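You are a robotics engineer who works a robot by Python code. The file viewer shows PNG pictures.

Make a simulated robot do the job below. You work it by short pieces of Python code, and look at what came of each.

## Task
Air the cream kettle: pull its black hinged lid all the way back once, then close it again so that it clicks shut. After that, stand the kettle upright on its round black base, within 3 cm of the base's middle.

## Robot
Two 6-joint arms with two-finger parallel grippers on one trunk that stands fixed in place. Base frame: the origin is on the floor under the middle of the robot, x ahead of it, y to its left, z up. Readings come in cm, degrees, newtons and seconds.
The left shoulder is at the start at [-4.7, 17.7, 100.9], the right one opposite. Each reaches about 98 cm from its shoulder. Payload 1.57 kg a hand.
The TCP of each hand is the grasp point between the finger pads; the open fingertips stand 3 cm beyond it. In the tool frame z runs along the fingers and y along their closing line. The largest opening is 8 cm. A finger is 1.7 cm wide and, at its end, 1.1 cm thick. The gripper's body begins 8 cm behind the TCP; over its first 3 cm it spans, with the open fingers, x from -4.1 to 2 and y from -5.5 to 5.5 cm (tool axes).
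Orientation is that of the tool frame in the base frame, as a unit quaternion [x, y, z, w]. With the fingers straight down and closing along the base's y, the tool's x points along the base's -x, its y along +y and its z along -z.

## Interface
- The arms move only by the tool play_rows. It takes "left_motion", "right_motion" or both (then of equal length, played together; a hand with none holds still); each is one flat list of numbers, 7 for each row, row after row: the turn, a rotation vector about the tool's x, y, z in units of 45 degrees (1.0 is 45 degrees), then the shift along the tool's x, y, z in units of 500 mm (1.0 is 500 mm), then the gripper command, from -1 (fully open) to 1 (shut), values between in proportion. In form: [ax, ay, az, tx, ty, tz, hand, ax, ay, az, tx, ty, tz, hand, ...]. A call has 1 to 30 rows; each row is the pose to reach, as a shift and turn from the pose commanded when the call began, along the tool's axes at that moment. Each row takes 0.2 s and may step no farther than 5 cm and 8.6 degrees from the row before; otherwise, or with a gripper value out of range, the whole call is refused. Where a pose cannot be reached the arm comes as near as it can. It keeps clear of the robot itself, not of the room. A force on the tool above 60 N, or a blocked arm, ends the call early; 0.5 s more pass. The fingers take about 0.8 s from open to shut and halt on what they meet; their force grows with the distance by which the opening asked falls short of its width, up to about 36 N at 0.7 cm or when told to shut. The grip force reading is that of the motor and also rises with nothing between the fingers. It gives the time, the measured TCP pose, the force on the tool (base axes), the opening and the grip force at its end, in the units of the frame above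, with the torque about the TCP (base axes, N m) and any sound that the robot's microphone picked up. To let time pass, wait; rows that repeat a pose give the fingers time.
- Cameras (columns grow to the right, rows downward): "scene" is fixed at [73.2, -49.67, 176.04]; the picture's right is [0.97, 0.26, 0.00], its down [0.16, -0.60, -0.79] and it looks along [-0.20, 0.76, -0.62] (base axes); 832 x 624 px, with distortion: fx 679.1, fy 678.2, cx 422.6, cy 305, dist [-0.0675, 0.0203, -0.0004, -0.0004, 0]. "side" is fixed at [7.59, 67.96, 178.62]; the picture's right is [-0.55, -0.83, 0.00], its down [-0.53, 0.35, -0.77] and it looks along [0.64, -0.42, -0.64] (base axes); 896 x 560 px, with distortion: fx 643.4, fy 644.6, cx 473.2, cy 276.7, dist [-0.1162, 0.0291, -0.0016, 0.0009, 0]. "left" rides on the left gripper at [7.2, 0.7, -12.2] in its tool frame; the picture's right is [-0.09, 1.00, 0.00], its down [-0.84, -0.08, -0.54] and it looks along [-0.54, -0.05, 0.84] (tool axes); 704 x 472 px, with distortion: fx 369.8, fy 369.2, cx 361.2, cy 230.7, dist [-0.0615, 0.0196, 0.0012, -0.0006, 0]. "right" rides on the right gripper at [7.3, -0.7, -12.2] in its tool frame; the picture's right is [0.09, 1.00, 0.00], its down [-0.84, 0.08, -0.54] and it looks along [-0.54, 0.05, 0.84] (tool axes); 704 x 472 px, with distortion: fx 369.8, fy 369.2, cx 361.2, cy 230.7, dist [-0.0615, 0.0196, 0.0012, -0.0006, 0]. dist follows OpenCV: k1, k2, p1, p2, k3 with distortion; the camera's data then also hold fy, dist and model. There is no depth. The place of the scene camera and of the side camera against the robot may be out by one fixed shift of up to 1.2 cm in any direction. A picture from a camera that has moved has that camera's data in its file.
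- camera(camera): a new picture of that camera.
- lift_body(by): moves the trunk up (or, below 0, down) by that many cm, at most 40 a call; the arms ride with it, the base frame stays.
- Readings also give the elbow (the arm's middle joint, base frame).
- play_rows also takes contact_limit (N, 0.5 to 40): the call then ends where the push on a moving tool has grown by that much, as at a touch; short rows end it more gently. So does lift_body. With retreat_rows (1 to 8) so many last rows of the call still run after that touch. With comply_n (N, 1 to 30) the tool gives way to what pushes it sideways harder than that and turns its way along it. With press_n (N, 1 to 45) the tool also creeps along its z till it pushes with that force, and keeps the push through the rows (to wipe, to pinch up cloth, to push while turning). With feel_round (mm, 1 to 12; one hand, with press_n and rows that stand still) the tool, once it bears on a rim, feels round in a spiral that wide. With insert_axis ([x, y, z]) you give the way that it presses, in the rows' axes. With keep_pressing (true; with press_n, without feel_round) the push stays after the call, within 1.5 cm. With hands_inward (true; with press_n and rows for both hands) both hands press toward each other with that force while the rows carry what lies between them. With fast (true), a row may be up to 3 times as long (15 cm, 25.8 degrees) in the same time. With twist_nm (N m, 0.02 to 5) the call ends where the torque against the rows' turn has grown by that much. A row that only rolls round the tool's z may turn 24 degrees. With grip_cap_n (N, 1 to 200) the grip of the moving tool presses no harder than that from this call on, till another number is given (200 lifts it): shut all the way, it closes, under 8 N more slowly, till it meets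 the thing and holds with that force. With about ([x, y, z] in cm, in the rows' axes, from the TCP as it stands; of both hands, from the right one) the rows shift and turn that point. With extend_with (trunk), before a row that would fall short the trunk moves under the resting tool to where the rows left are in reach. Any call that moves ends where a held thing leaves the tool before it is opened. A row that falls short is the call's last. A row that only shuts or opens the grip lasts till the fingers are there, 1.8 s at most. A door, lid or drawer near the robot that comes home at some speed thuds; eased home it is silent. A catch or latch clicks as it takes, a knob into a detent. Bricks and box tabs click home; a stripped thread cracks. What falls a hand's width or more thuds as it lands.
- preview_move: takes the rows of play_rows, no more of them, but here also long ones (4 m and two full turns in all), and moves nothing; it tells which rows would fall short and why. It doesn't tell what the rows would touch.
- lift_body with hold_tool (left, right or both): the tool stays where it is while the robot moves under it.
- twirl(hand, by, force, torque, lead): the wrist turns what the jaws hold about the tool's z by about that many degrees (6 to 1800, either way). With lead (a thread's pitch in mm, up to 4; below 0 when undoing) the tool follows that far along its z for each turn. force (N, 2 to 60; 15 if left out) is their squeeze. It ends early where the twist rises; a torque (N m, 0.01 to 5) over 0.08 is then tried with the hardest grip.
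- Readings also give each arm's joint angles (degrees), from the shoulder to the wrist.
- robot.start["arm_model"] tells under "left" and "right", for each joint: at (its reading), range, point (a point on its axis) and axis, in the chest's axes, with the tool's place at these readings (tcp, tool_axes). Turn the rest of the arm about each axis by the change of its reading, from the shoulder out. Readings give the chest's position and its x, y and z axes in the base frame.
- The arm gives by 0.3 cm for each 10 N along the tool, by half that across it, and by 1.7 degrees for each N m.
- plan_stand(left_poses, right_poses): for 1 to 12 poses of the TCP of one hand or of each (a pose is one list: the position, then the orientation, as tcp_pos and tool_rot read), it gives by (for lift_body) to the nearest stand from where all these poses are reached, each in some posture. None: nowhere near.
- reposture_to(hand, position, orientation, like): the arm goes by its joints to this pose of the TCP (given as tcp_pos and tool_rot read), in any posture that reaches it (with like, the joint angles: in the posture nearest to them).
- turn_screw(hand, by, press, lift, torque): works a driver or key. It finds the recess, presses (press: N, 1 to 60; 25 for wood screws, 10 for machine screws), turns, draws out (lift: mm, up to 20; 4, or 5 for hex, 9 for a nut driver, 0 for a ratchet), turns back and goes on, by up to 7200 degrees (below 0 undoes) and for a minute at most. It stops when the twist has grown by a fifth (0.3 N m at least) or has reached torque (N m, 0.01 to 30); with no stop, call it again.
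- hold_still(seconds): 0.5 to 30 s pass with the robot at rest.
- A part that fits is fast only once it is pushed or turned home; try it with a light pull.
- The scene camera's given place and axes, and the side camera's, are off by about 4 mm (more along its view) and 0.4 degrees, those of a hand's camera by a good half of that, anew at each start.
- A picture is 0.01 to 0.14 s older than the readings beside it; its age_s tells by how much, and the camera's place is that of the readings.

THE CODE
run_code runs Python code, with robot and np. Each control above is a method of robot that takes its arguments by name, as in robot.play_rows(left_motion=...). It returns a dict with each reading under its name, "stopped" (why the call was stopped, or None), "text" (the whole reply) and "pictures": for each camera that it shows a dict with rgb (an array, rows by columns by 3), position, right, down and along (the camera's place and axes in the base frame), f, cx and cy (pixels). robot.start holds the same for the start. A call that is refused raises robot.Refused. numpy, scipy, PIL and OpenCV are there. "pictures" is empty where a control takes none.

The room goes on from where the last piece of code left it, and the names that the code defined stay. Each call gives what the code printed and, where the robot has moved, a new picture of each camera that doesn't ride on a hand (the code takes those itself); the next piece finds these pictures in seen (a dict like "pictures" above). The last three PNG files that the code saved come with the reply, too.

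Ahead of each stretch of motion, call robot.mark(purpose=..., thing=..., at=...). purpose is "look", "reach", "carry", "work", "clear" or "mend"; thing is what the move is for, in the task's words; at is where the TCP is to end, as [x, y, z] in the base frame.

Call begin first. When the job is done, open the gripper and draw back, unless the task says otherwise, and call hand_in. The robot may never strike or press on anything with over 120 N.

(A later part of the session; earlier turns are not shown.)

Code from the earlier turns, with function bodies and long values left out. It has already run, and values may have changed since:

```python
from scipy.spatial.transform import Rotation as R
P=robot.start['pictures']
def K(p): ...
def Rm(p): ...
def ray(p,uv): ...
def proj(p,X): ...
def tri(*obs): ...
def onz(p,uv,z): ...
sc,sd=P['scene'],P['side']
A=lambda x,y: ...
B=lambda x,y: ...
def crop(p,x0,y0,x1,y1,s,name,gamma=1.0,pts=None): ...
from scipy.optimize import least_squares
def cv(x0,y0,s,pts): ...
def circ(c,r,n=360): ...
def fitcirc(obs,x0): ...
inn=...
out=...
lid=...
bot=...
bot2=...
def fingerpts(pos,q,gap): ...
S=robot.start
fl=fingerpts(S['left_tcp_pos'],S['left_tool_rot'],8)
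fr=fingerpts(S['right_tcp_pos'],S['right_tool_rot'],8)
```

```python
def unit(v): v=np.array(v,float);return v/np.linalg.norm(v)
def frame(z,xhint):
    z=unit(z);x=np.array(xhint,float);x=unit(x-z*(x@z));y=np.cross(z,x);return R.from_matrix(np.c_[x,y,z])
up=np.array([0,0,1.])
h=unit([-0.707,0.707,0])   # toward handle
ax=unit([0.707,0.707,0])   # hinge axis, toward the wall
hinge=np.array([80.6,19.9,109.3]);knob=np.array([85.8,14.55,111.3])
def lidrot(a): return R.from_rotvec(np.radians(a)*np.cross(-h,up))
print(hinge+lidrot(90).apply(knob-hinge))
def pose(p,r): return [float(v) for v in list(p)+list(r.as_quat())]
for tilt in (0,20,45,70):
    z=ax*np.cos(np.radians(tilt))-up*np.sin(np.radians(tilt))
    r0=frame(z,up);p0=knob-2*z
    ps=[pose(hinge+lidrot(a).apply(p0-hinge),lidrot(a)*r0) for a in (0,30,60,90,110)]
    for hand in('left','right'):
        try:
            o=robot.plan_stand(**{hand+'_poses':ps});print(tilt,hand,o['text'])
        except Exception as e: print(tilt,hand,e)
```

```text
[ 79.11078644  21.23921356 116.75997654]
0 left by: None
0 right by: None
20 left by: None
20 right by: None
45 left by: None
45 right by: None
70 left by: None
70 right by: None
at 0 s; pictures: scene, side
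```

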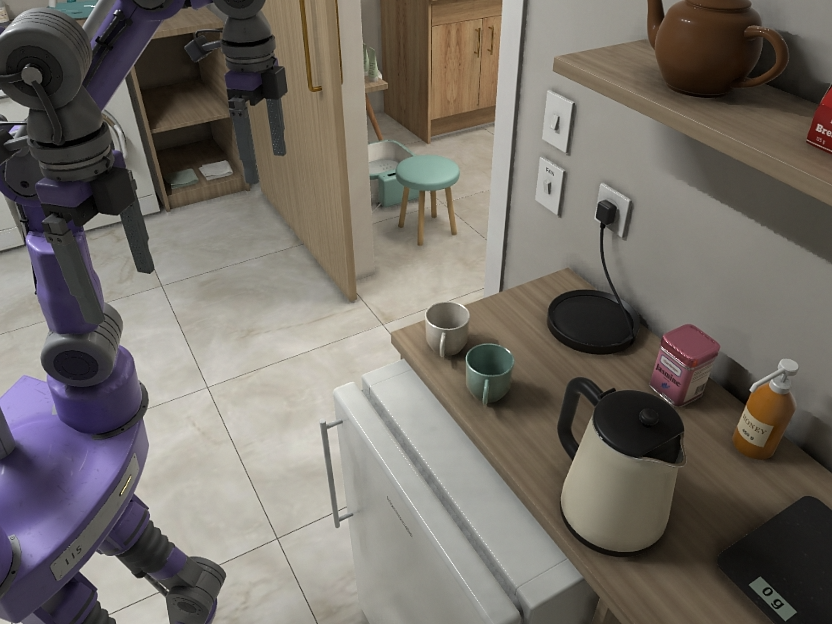

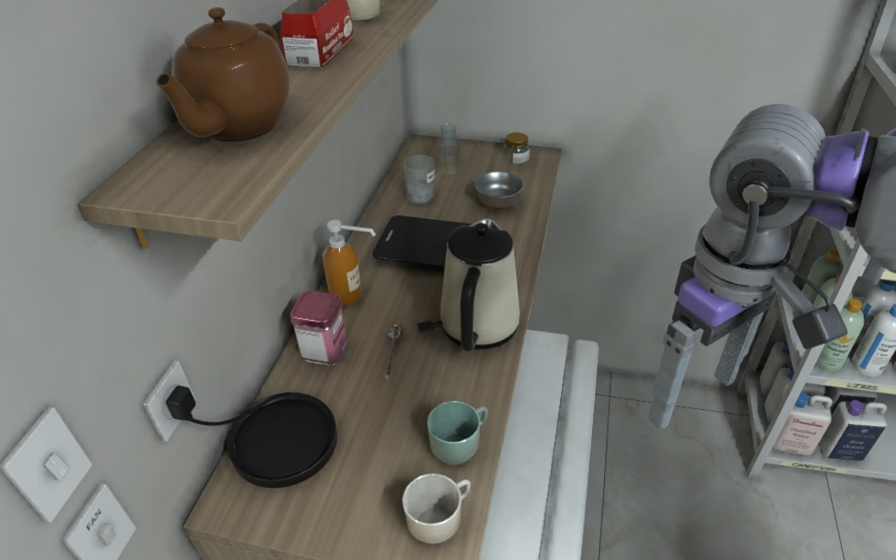

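```python
AM=S['arm_model']
def fk(hand,q,st=None,links=False):
    st=st or S
    s=1 if hand=='left' else -1
    m=AM[hand];q=np.radians(q);q0=np.radians(m['at'])
    yaw=s*q[0];d=np.array([np.cos(yaw),np.sin(yaw),0])
    sh=np.array([3,17.66*s,0.]);el=sh+34.32*(d*np.sin(q[1])+up*np.cos(q[1]))
    w0=el+31.67*(d*np.sin(q[3])+up*np.cos(q[3]));w=w0+10.0*d
    Rr=R.from_rotvec(up*s*(q[0]-q0[0]))
    for i in(4,5,6): Rr=Rr*R.from_rotvec(unit(m['axis'][i])*(q[i]-q0[i]))
    T=Rr.as_matrix()@np.array(m['tool_axes']).T
    tcp=w+T[:,2]*21.995
    C=np.array(st['chest axes']).T;c=np.array(st['chest position'])
    if links: return [c+C@v for v in(sh,el,w0,w,tcp)]
    return c+C@tcp,R.from_matrix(C@T)
for hd in('left','right'):
    p,r=fk(hd,S[hd+'_joint angles']);print(p,r.as_quat())
def ik(hand,p,r,st=None):
    st=st or S
    s=1 if hand=='left' else -1;m=AM[hand]
    C=np.array(st['chest axes']).T;c=np.array(st['chest position'])
    T=C.T@r.as_matrix();w=C.T@(np.array(p)-c)-21.995*T[:,2]-np.array([3,17.66*s,0])
    yaw=np.arctan2(w[1],w[0]);rr=np.hypot(w[0],w[1])-10;D=np.hypot(rr,w[2])
    if D>65.99: return D,[]
    a=np.arctan2(rr,w[2]);b=np.arccos((34.32**2+D*D-31.67**2)/(2*34.32*D));g=np.arccos((31.67**2+D*D-34.32**2)/(2*31.67*D))
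    base=np.degrees([s*yaw,a-b,0,a+g]);sols=[]
    for x0 in([0,60,0],[0,-60,0],[90,60,90],[-90,60,-90],[90,-60,-90],[-90,-60,90],[170,60,170],[0,60,170]):
        f=lambda x:(fk(hand,np.r_[base,x],st)[1].inv()*r).as_rotvec()
        so=least_squares(f,x0)
        if so.cost<1e-8:
            x=(so.x+180)%360-180
            if not any(np.abs((x-y[4:]+180)%360-180).max()<1 for y in sols): sols.append(np.r_[base,x].round(1))
        if len(sols)==2:break
    return D,sols
for x in(80,85,88,90,92,94,96,100,104,110):
    r=frame([1,0,0],-up);p=[x,17.6,111]
    print(x,robot.plan_stand(left_poses=[pose(p,r)])['text'],ik('left',p,r))
```

```text
[ 28.99919664  29.44291694 134.91511073] [-8.25298603e-04  9.99999635e-01 -1.97431298e-04 -1.01436556e-04]
[ 28.3684926   -4.01248525 136.40307566] [-9.89174685e-04  9.99999446e-01  3.34909873e-04 -1.33976095e-04]
80 by: 0.0 (np.float64(53.972973467340545), [array([ -0. ,  37. ,   0. , 107.3,  -0. ,  -7.3,   0. ]), array([  -0. ,   37. ,    0. ,  107.3, -179.9,    7.3,  179.9])])
85 by: 0.0 (np.float64(58.869813684078515), [array([-0. , 45.9,  0. , 99.6, -0. , -7.3,  0. ]), array([  -0. ,   45.9,    0. ,   99.6, -179.9,    7.3,  179.9])])
88 by: 0.0 (np.float64(61.81584912116599), [array([-0. , 52.5,  0. , 93.5, -0. , -7.3,  0. ]), array([  -0. ,   52.5,    0. ,   93.5, -179.9,    7.3,  179.9])])
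90 by: None (np.float64(63.78266891550525), [array([-0. , 58.2,  0. , 87.9, -0. , -7.3,  0. ]), array([  -0. ,   58.2,    0. ,   87.9, -179.9,    7.3,  179.9])])
92 by: None (np.float64(65.751491482692), [array([-0. , 68.1,  0. , 77.8, -0. , -7.3,  0. ]), array([  -0. ,   68.1,    0. ,   77.8, -179.9,    7.3,  179.9])])
94 by: None (np.float64(67.72214214872037), [])
96 by: None (np.float64(69.69446584215929), [])
100 by: None (np.float64(73.64359451471167), [])
104 by: None (np.float64(77.5979378867048), [])
110 by: None (np.float64(83.5376103446739), [])
at 0 s; pictures: scene, side
```

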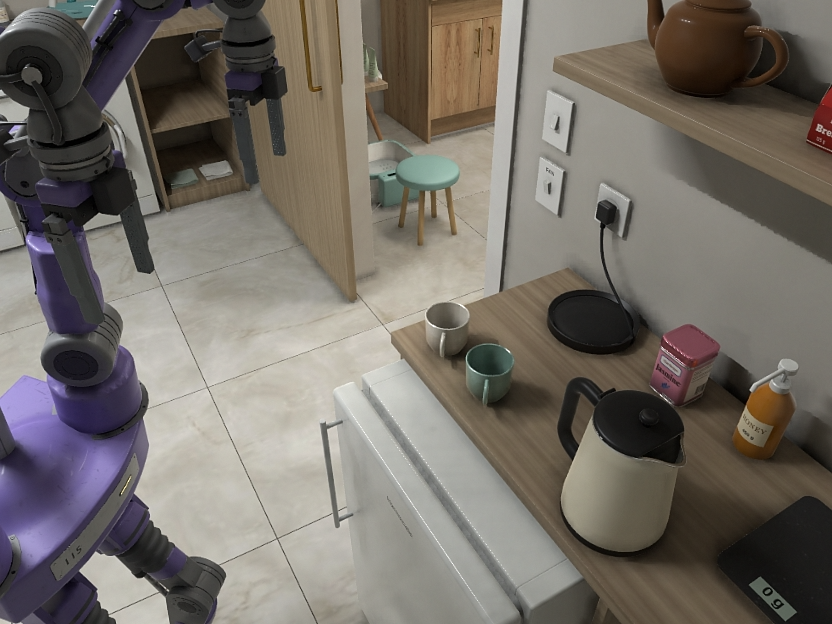

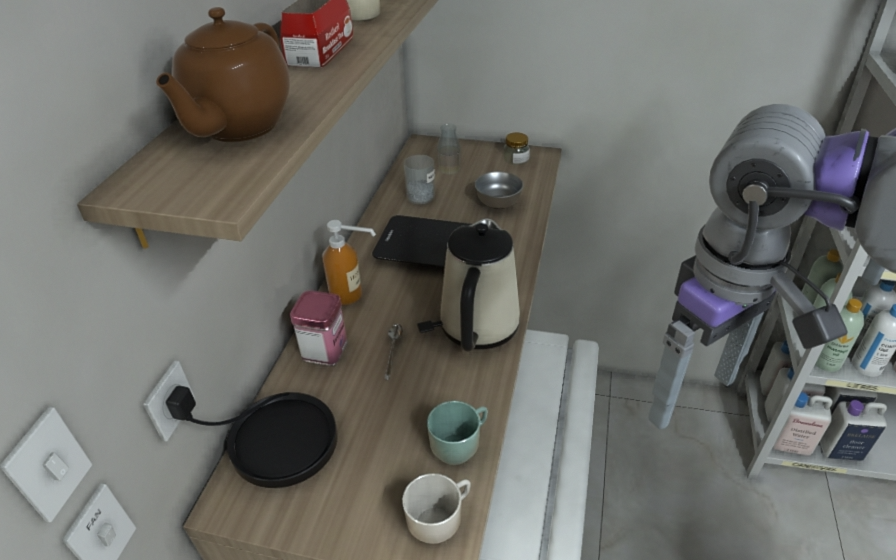

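```python
import time
def by(hand,ps):
    return robot.plan_stand(**{hand+'_poses':ps})['by']
t=time.time()
for z in(60,80,100,111,125):
    r=frame([1,0,0],-up);lo,hi=70,100;b=None
    for i in range(6):
        m=(lo+hi)/2;bb=by('left',[pose([m,17.6,z],r)])
        if bb is None: hi=m
        else: lo=m;b=bb
    print(z,lo,b,ik('left',[lo,17.6,z],r))
print(time.time()-t)
```

```text
60 83.59375 -20.0 (np.float64(68.87781730574115), [])
80 86.875 -20.0 (np.float64(62.77272659319697), [array([ -0. ,  83.7,   0. , 119.7,  -0. ,  -7.3,   0. ]), array([  -0. ,   83.7,    0. ,  119.7, -179.9,    7.3,  179.9])])
100 89.21875 0.0 (np.float64(61.976919536178094), [array([ -0. ,  63.1,   0. , 103.3,  -0. ,  -7.3,   0. ]), array([  -0. ,   63.1,    0. ,  103.3, -179.9,    7.3,  179.9])])
111 88.75 0.0 (np.float64(62.55315984817864), [array([-0. , 54.4,  0. , 91.6, -0. , -7.3,  0. ]), array([  -0. ,   54.4,    0. ,   91.6, -179.9,    7.3,  179.9])])
125 85.0 0.0 (np.float64(63.09246856597941), [array([-0. , 42.7,  0. , 76.8, -0. , -7.3,  0. ]), array([  -0. ,   42.7,    0. ,   76.8, -179.9,    7.3,  179.9])])
4.704636812210083
at 0 s; pictures: scene, side
```

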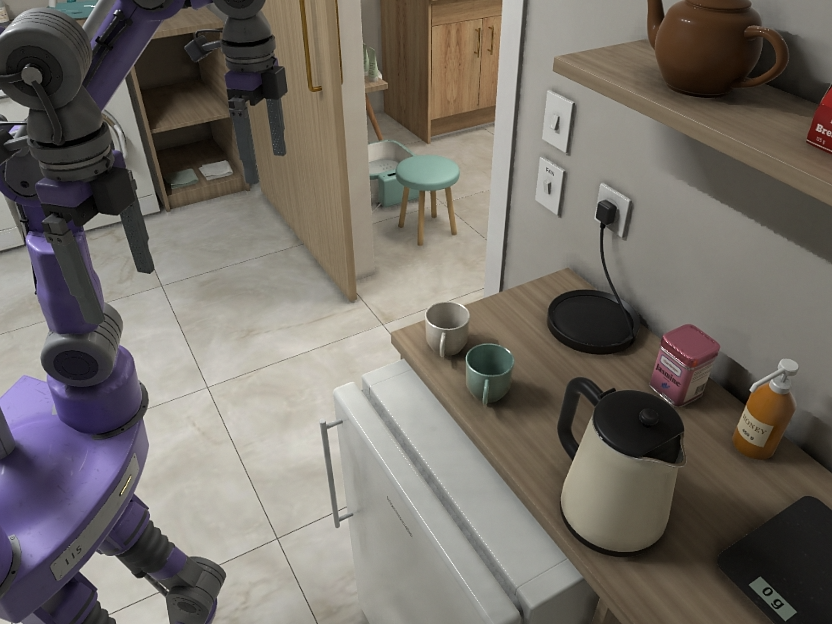

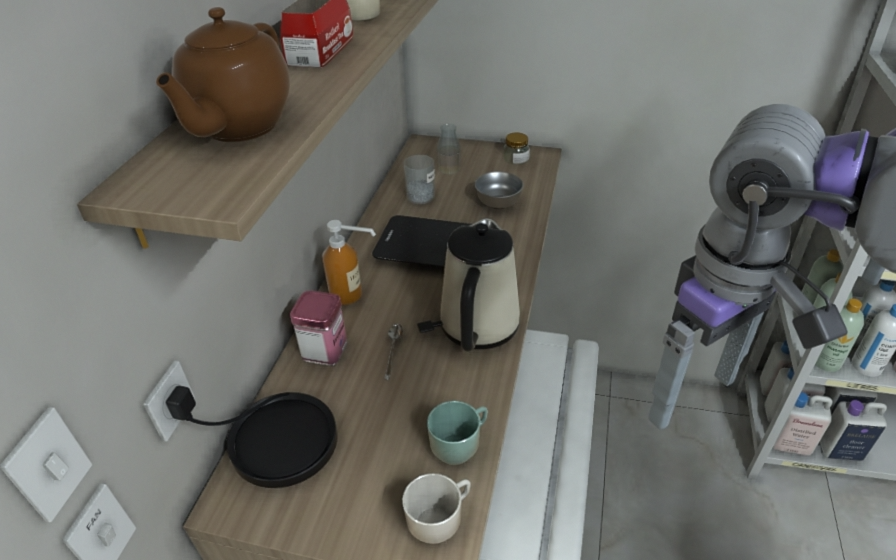

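```python
def c1(x0,y0,s,x,y): return (x0+x/s-.5,y0+y/s-.5)
# camera corrections: fixed cameras in base frame, hand camera in own frame
def adj(p,d,own=False):
    q=dict(p);M=Rm(p).T
    U,_,Vt=np.linalg.svd(M);M=U@Vt
    q['position']=np.array(p['position'])+(M@d[:3] if own else d[:3])
    M=M@R.from_rotvec(np.radians(d[3:6])).as_matrix()
    q['right'],q['down'],q['along']=M.T
    return q
crop(P['left'],200,140,500,240,4,'a.png',.8,fl)
crop(P['right'],200,140,500,240,4,'b.png',.8,fr)
def onplane(p,uv,p0,n):
    o,d=ray(p,uv);return o+d*((p0-o)@n)/(d@n)
kc=np.array([84.95,15.5,0])
def rz(X): return np.round([(X-kc)@h,X[2]],2)
for nm,p,pts in(('scene',sc,cv(530,350,5,[(340,240),(300,195),(260,172),(225,180),(208,225),(190,310),(173,385),(185,450),(230,515)])),
                ('right',P['right'],cv(370,280,5,[(425,243),(470,230),(510,228),(540,255),(565,340),(587,430),(580,485)]))):
    print(nm,[tuple(rz(onplane(p,uv,kc,ax))) for uv in pts])
```

```text
scene [(np.float64(7.48), np.float64(107.22)), (np.float64(9.24), np.float64(107.47)), (np.float64(10.88), np.float64(106.99)), (np.float64(12.13), np.float64(105.58)), (np.float64(12.44), np.float64(103.43)), (np.float64(12.49), np.float64(99.69)), (np.float64(12.58), np.float64(96.21)), (np.float64(11.56), np.float64(94.16)), (np.float64(9.22), np.float64(93.46))]
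right [(np.float64(7.73), np.float64(93.45)), (np.float64(9.85), np.float64(93.97)), (np.float64(11.55), np.float64(94.88)), (np.float64(12.4), np.float64(96.86)), (np.float64(12.27), np.float64(101.12)), (np.float64(11.98), np.float64(105.17)), (np.float64(11.08), np.float64(107.12))]
at 0 s; pictures: a.png, b.png
```

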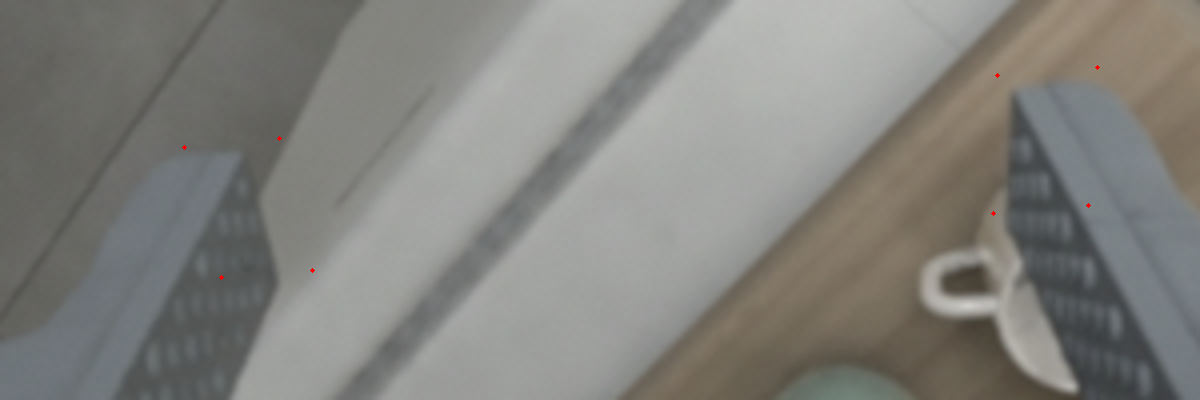

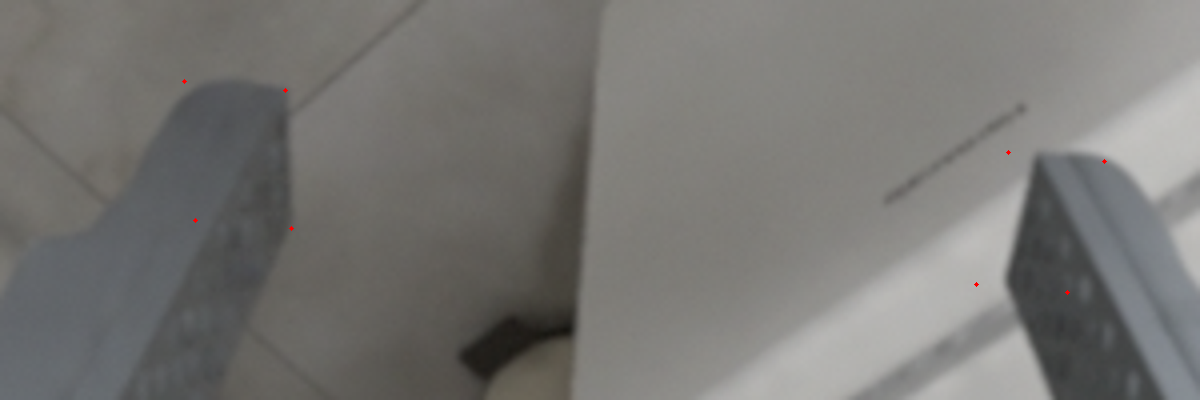

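```python
def tool(yaw,pitch,top=True):
    y,p=np.radians([yaw,pitch]);z=np.array([np.cos(y)*np.cos(p),np.sin(y)*np.cos(p),-np.sin(p)])
    return frame(z,up if top else -up)
np.set_printoptions(precision=2,suppress=True,linewidth=160)
for yaw,pit in((20,12),(25,10),(15,15)):
    r0=tool(yaw,pit);p0=knob-2*r0.as_matrix()[:,2];ps=[]
    print('yaw',yaw,'pitch',pit)
    for a in(0,15,30,60,90,110,130):
        p=hinge+lidrot(a).apply(p0-hinge);r=lidrot(a)*r0;ps.append(pose(p,r))
        D,s=ik('left',p,r);print(a,p,round(D,1),s)
    print(by('left',ps))
def hgrasp(c,hd,z=106.6,rr=10):
    return np.array([c[0]+rr*np.cos(np.radians(hd)),c[1]+rr*np.sin(np.radians(hd)),z]),tool(hd-180,0)
p,r=hgrasp(kc,135);print(p,ik('left',p,r),by('left',[pose(p,r)]))
for hd in(170,180,190,200):
    p,r=hgrasp([78.8,59.3],hd,108);print(hd,p,ik('left',p,r),by('left',[pose(p,r)]))
```

```text
yaw 20 pitch 12
0 [ 83.96  13.88 111.72] 61.7 [array([ -9.6,  47.2,   0. ,  88.9, -79.5,  29.6, -96.7]), array([ -9.6,  47.2,   0. ,  88.9, 100.5, -29.6,  83.3])]
15 [ 83.36  14.48 113.35] 60.1 [array([ -8.7,  44.2,   0. ,  93. , -93.4,  26.5, -71.1]), array([ -8.7,  44.2,   0. ,  93. ,  86.6, -26.5, 108.9])]
30 [ 82.48  15.36 114.71] 58.7 [array([  -7.9,   42.4,    0. ,   97. , -109. ,   26.8,  -43.8]), array([ -7.9,  42.4,   0. ,  97. ,  71. , -26.8, 136.3])]
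60 [ 80.14  17.71 116.25] 56.6 [array([  -6.9,   42. ,    0. ,  103.8, -128.8,   35.7,    0.2]), array([  -6.9,   42. ,    0. ,  103.8,   51.2,  -35.7, -179.7])]
90 [ 77.56  20.28 115.93] 56.2 [array([  -7. ,   45.2,    0. ,  108.4, -132. ,   49.4,   29.3]), array([  -7. ,   45.2,    0. ,  108.4,   48. ,  -49.4, -150.7])]
110 [ 76.06  21.78 114.71] 57.0 [array([  -7.7,   48.8,    0. ,  109.5, -129.1,   58.8,   45. ]), array([  -7.7,   48.8,    0. ,  109.5,   50.9,  -58.8, -135. ])]
130 [ 74.95  22.89 112.83] 58.4 [array([  -8.7,   53.1,    0. ,  108.5, -123.9,   67.7,   59.9]), array([  -8.7,   53.1,    0. ,  108.5,   56.1,  -67.7, -120.1])]
0.0
yaw 25 pitch 10
0 [ 84.01  13.72 111.65] 62.4 [array([-11.1,  50. ,   0. ,  88. , -84.2,  35.8, -91.7]), array([-11.1,  50. ,   0. ,  88. ,  95.8, -35.9,  88.3])]
15 [ 83.42  14.31 113.32] 61.0 [array([-10.3,  46.8,   0. ,  91.5, -93.7,  33.5, -69.9]), array([-10.3,  46.8,   0. ,  91.5,  86.3, -33.5, 110.1])]
30 [ 82.54  15.19 114.73] 59.7 [array([  -9.6,   44.5,    0. ,   94.8, -104.1,   33.4,  -47.3]), array([ -9.6,  44.5,   0. ,  94.8,  75.8, -33.4, 132.8])]
60 [ 80.18  17.55 116.35] 57.6 [array([  -8.5,   42.6,    0. ,  101.1, -119.8,   39.3,   -6.5]), array([ -8.5,  42.6,   0. , 101.1,  60.2, -39.3, 173.5])]
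90 [ 77.56  20.18 116.09] 56.6 [array([  -8.2,   44. ,    0. ,  106. , -124.5,   49.8,   24.8]), array([  -8.2,   44. ,    0. ,  106. ,   55.5,  -49.8, -155.2])]
110 [ 76.02  21.72 114.87] 56.7 [array([  -8.5,   46.4,    0. ,  107.8, -123. ,   57.5,   42.4]), array([  -8.5,   46.4,    0. ,  107.8,   56.9,  -57.5, -137.6])]
130 [ 74.86  22.87 112.99] 57.6 [array([  -9.1,   49.6,    0. ,  108.2, -119.2,   64.9,   58.8]), array([  -9.1,   49.6,    0. ,  108.2,   60.8,  -64.9, -121.2])]
0.0
yaw 15 pitch 15
0 [ 83.93  14.05 111.82] 61.4 [array([  -7.9,   45.3,    0. ,   88.2,  -69.9,   23.8, -106.7]), array([ -7.9,  45.3,   0. ,  88.2, 110.1, -23.8,  73.4])]
15 [ 83.32  14.67 113.41] 59.5 [array([ -6.8,  42.2,   0. ,  93.3, -89.7,  19.2, -75.7]), array([ -6.8,  42.2,   0. ,  93.3,  90.3, -19.2, 104.4])]
30 [ 82.43  15.56 114.73] 57.9 [array([  -5.9,   40.6,    0. ,   98. , -114.9,   19.5,  -39.2]), array([ -5.9,  40.6,   0. ,  98. ,  65. , -19.5, 140.9])]
60 [ 80.1   17.89 116.18] 55.8 [array([  -5. ,   41.3,    0. ,  106. , -140. ,   31.7,    9.2]), array([  -5. ,   41.3,    0. ,  106. ,   39.9,  -31.7, -170.8])]
90 [ 77.56  20.42 115.79] 55.8 [array([  -5.5,   46.3,    0. ,  110.7, -140.6,   48.3,   34.6]), array([  -5.5,   46.3,    0. ,  110.7,   39.4,  -48.3, -145.4])]
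110 [ 76.1   21.89 114.54] 57.1 [array([  -6.5,   51.1,    0. ,  111.2, -136. ,   59.4,   48.1]), array([  -6.5,   51.1,    0. ,  111.2,   44. ,  -59.4, -131.9])]
130 [ 75.03  22.96 112.66] 59.2 [array([  -7.9,   56.4,    0. ,  109.1, -129.5,   69.9,   61.2]), array([  -7.9,   56.4,    0. ,  109.1,   50.5,  -69.9, -118.8])]
0.0
[ 77.88  22.57 106.6 ] (np.float64(60.542866203212334), [array([ 17.3,  54. ,   0. , 100.9,  95.8,  62.7,  82.2]), array([ 17.3,  54. ,   0. , 100.9, -84.2, -62.7, -97.8])]) 0.0
170 [ 68.95  61.04 108.  ] (np.float64(60.8169172409841), [array([ 43. ,  55.2,   0. , 100.9,  98.9,  53.4,  83.4]), array([ 43. ,  55.2,   0. , 100.9, -81.1, -53.4, -96.6])]) 0.0
180 [ 68.8  59.3 108. ] (np.float64(56.8762721221625), [array([ 39.7,  47. ,   0. , 108. , 101.3,  40.3,  81.3]), array([ 39.7,  47. ,   0. , 108. , -78.8, -40.3, -98.6])]) 0.0
190 [ 68.95  57.56 108.  ] (np.float64(53.97165077802556), [array([ 35.5,  41.8,   0. , 112.1, 106.3,  26.3,  76.6]), array([  35.5,   41.8,    0. ,  112.1,  -73.7,  -26.4, -103.4])]) 0.0
200 [ 69.4   55.88 108.  ] (np.float64(52.33933174264232), [array([ 30.5,  38.9,   0. , 114. , 123.5,  12.4,  59.6]), array([  30.5,   38.9,    0. ,  114. ,  -56.6,  -12.4, -120.3])]) 0.0
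at 0 s; pictures: scene, side
```

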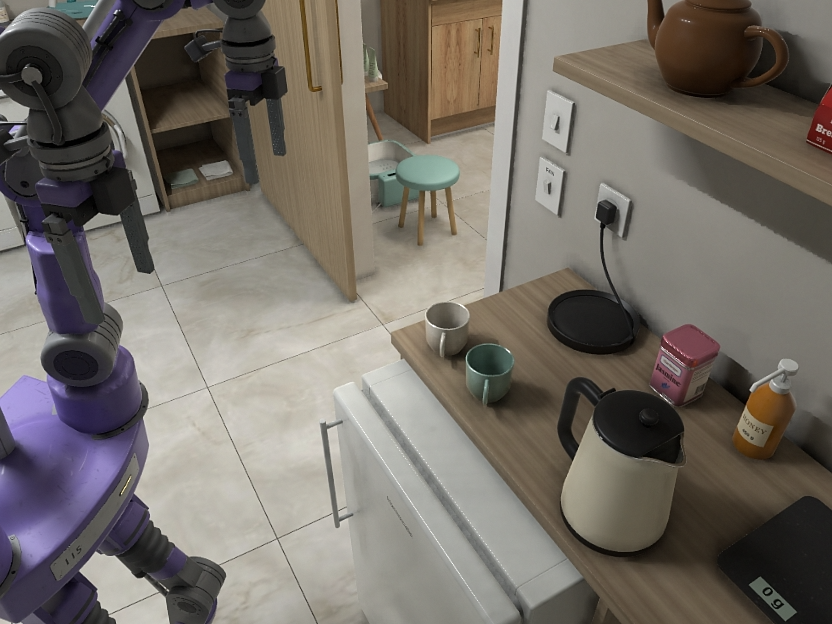

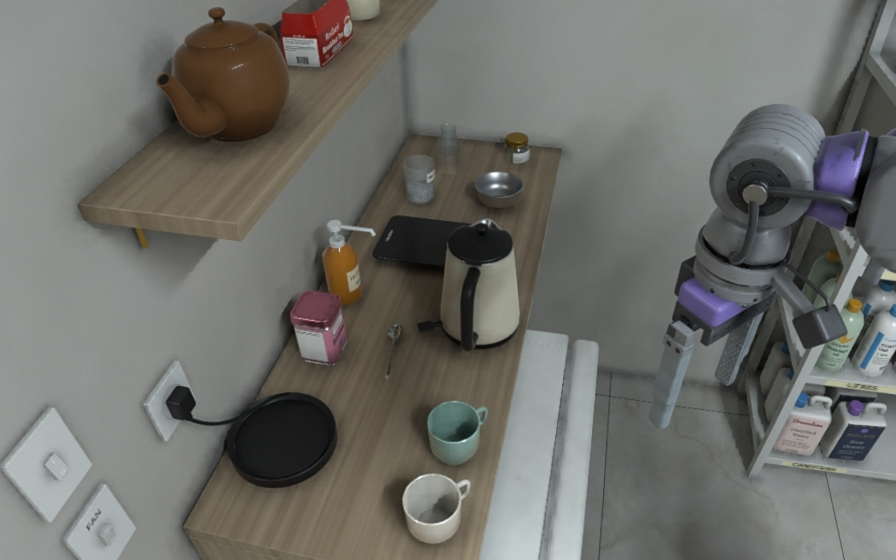

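```python
from scipy.spatial.transform import Slerp
cmd=[np.array(S['left_tcp_pos'],float),R.from_quat(S['left_tool_rot'])]
def g(gap): return float(np.clip(1-gap/4,-1,1))
def rows(path,base=None):
    p0,r0=base or cmd;out=[]
    for p,r,gr in path:
        out+=list((r0.inv()*r).as_rotvec()/np.radians(45))+list(r0.inv().apply(np.array(p)-p0)/50)+[gr]
    return [float(v) for v in out]
def steps(path,base=None):
    pp,rr=base or cmd;a=[];b=[]
    for p,r,_ in path:
        a.append(np.linalg.norm(p-pp));b.append(np.degrees((rr.inv()*r).magnitude()));pp,rr=p,r
    return np.round(a,1),np.round(b,1)
def ease(n,k=0.2):
    t=(np.arange(n)+.5)/n;v=np.minimum(1,np.minimum(t,1-t)/k);return np.cumsum(v)/v.sum()
rk=tool(20,12);zk=rk.as_matrix()[:,2]
pre=knob-7.5*zk+up*1.0
q1=[s for s in ik('left',pre,rk)[1] if s[5]>0][0];q0=np.array(S['left_joint angles']);print(pre,q1)
path=[]
for s in ease(28):
    p,r=fk('left',q0+(q1-q0)*s);path.append((p,r,g(8-3*s)))
path[-1]=(pre,rk,g(5))
print(np.array([p for p,_,_ in path])[::3]);print(steps(path))
print(robot.preview_move(left_motion=rows(path))['text'])
```

```text
[ 78.91  12.04 113.86] [-12.1  36.5   0.   93.9 -80.2  32.  -95.8]
[[ 29.21  29.59 134.81]
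 [ 32.45  31.7  133.35]
 [ 39.61  35.04 130.52]
 [ 47.74  36.77 127.78]
 [ 55.89  36.29 125.27]
 [ 63.58  33.5  122.83]
 [ 70.27  28.42 120.29]
 [ 75.48  21.32 117.45]
 [ 78.29  14.44 114.83]
 [ 78.91  12.04 113.86]]
(array([0.3, 0.8, 1.4, 1.9, 2.5, 3. , 3. , 3. , 2.9, 2.9, 2.9, 2.9, 2.8, 2.8, 2.9, 2.9, 2.9, 2.9, 3. , 3. , 3.1, 3.2, 3.2, 2.6, 2.1, 1.5, 0.9, 0.2]), array([0.5, 1.8, 3. , 4.2, 5.5, 6.8, 7. , 7.1, 7.2, 7.2, 7.3, 7.4, 7.4, 7.5, 7.5, 7.5, 7.6, 7.6, 7.6, 7.7, 7.7, 7.7, 7.6, 6.2, 4.8, 3.5, 2.1, 0.7]))
every row is in reach
at 0 s; pictures: scene, side
```

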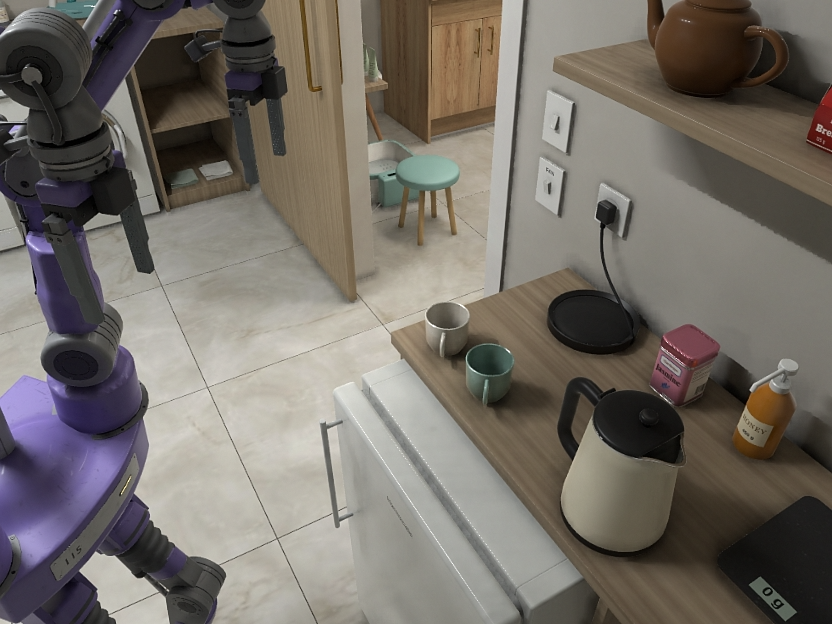

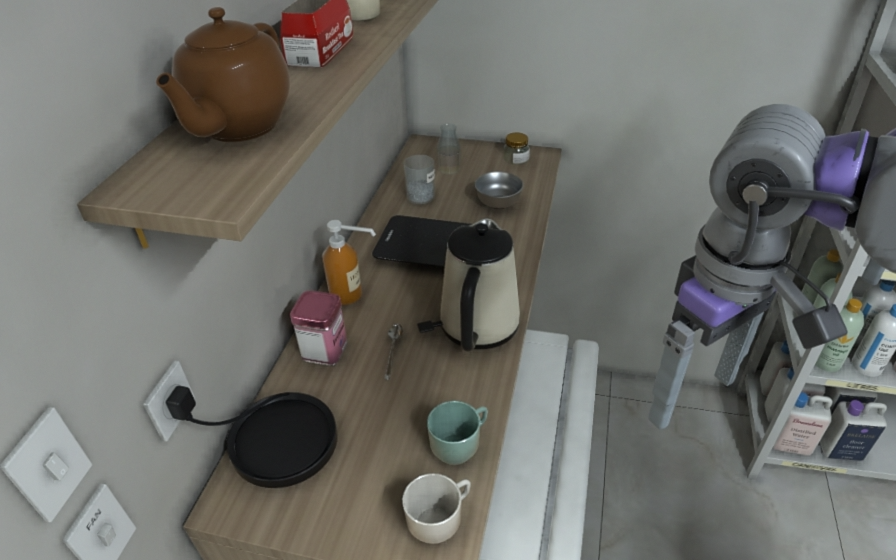

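```python
path=[]
for s in ease(28):
    p,r=fk('left',q0+(q1-q0)*s);ps=cmd[0]+(pre-cmd[0])*s
    path.append((ps+0.35*(p-ps),r,g(8-3*s)))
path[-1]=(pre,rk,g(5))
Lr=fk('right',S['right_joint angles'],links=True)
def samp(L): return np.vstack([np.linspace(L[i],L[i+1],15) for i in range(len(L)-1)])
mins=[]
for p,r,_ in path[::3]:
    q=[s for s in ik('left',p,r)[1] if s[5]>0][0]
    d=np.linalg.norm(samp(fk('left',q,links=True))[:,None]-samp(Lr)[None],axis=2).min();mins.append(d);print(q,round(d,1))
pv=robot.preview_move(left_motion=rows(path))['text'];print(pv)
def play(path,**kw):
    global cmd,last
    o=robot.play_rows(left_motion=rows(path),**kw);last=o
    if o['stopped'] is None and 'comply_n' not in kw and 'press_n' not in kw: cmd=[np.array(path[-1][0]),path[-1][1]]
    else: cmd=[np.array(o['left_tcp_pos'],float),R.from_quat(o['left_tool_rot'])]
    print('stopped:',o['stopped']);print('\n'.join(l for l in o['text'].split('\n') if not l.startswith('right')))
    return o
if min(mins)>14 and 'every row' in pv:
    robot.mark(purpose='reach',thing="kettle's lid knob",at=[float(v) for v in knob-2*zk])
    o=play(path)
    L1=robot.camera(camera='left')['pictures']['left'];o1=o
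    crop(L1,0,0,704,472,2,'l.png',.7,np.array([knob,hinge]))
```

```text
[ 23.8   0.3   0.   36.5   2.6  83.2 -24.3] 30.3
[ 18.2   1.2   0.   39.7  -2.9  80.3 -25.1] 28.7
[  8.8   3.5   0.   47.2 -14.9  75.8 -29.1] 25.4
[  1.3   6.6   0.   55.9 -27.6  71.7 -36.5] 22.3
[ -4.1  10.6   0.   64.9 -39.6  67.1 -46.4] 19.6
[ -7.8  15.4   0.   73.7 -50.6  61.1 -58. ] 17.6
[-10.2  21.2   0.   81.7 -60.7  53.2 -70.5] 16.9
[-11.5  28.    0.   88.6 -70.1  43.7 -83.1] 17.8
[-12.   34.2   0.   92.8 -77.6  35.  -92.8] 19.2
[-12.1  36.5   0.   93.9 -80.2  32.  -95.8] 19.8
every row is in reach
stopped: None
t: 6.1
left_tcp_pos: [78.85, 12.09, 113.96]
left_tool_rot: [0.766, 0.136, 0.619, -0.11]
left_ft_force: [-0.7, 0.3, 0.2]
left_ft_torque: [0.05, -0.01, 0.02]
left_finger_gap: 5.08
left_grip_force: 0.0
left_joint angles: [-12.1, 36.5, 0.0, 93.8, -80.2, 32.4, -95.9]
left_elbow: [18.54, 13.42, 125.92]
left joints allow a turn about the tool's z of: [70.0, -260.0]
trunk travel left (down, up): [-29.0, 3.7]
chest position: [-7.65, -0.06, 101.25]
chest axes: [[0.992, 0.0, -0.1262], [0.0, 1.0, 0.0], [0.1262, 0.0, 0.992]]
at 6 s; pictures: scene, side, l.png
```

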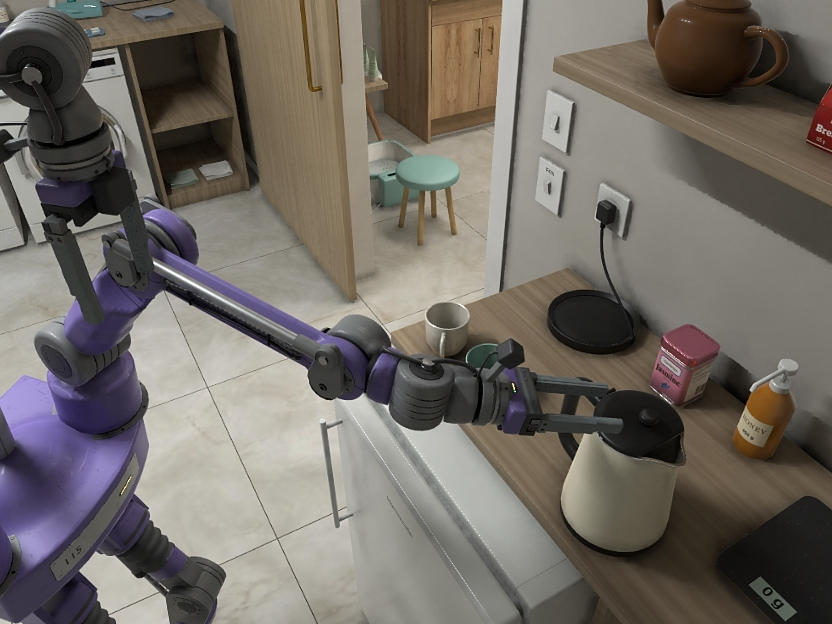

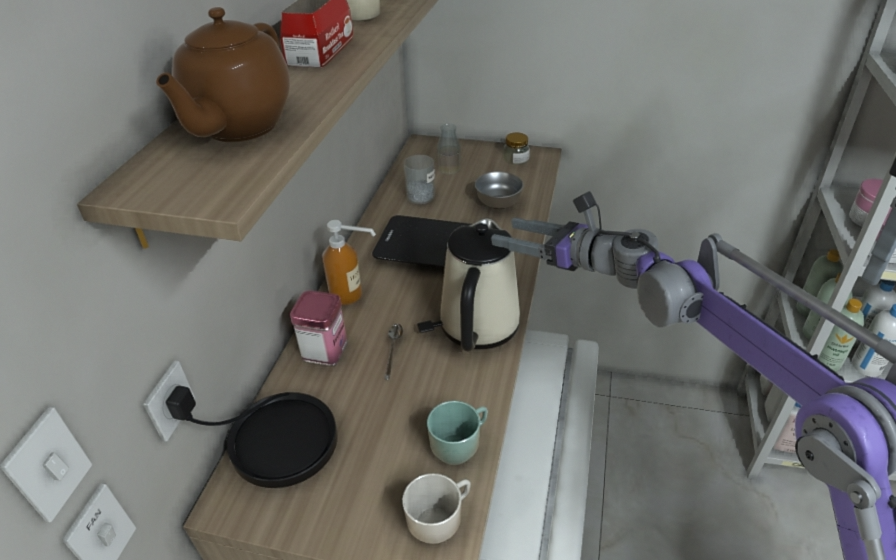

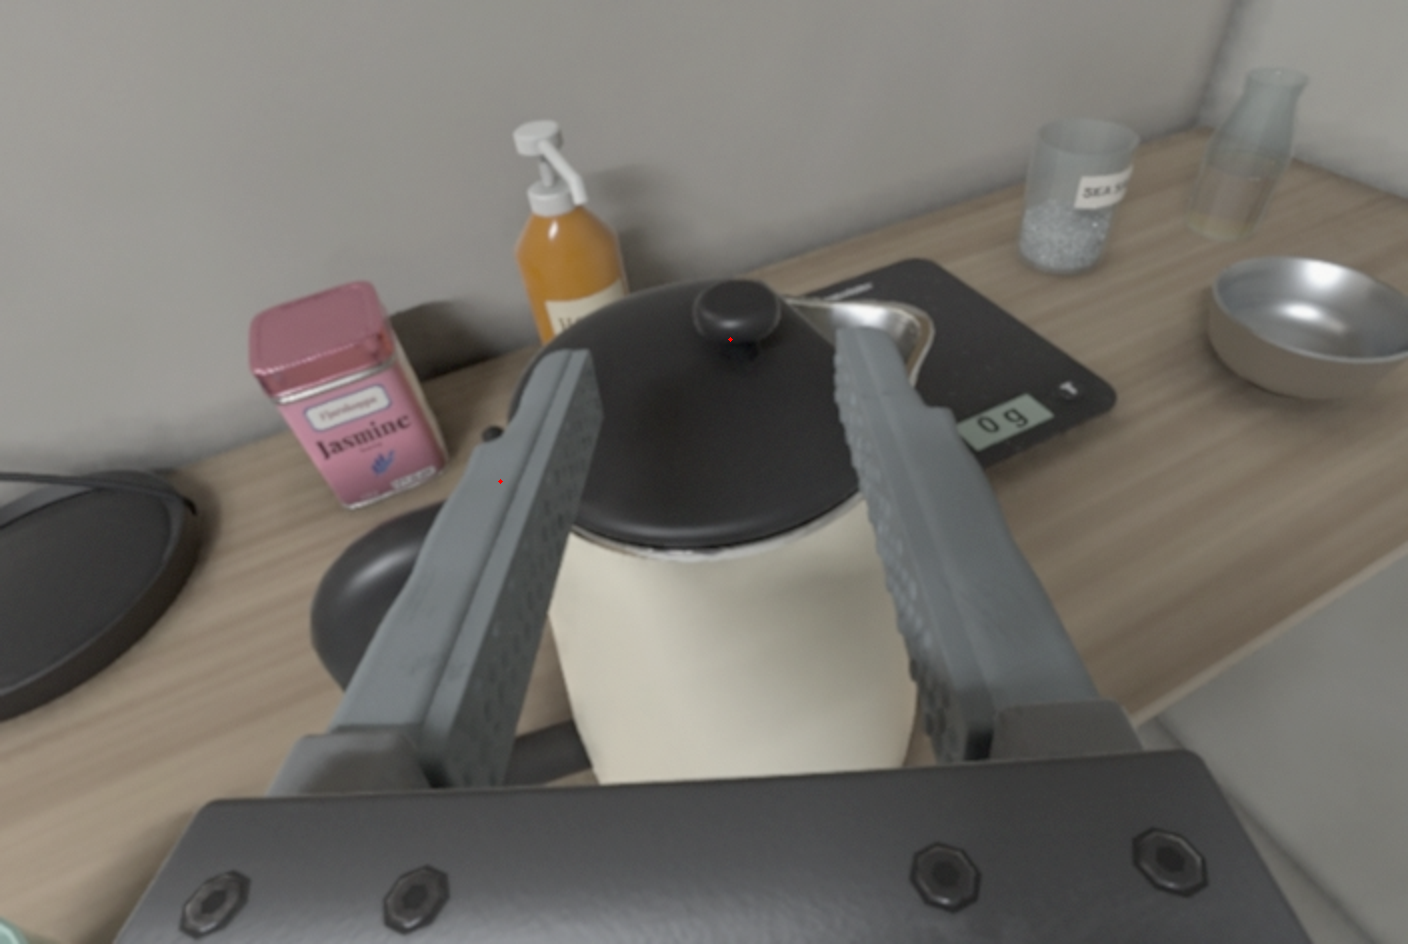

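```python
sc1,sd1=seen['scene'],seen['side']
f1=fingerpts(o1['left_tcp_pos'],o1['left_tool_rot'],5.08)
crop(sc1,575,365,675,450,11,'a.png',.5,f1)
crop(sd1,465,205,555,265,13,'b.png',.5,f1)
crop(L1,230,120,490,300,5,'c.png',.5,f1)
```

```text
at 6 s; pictures: a.png, b.png, c.png
```

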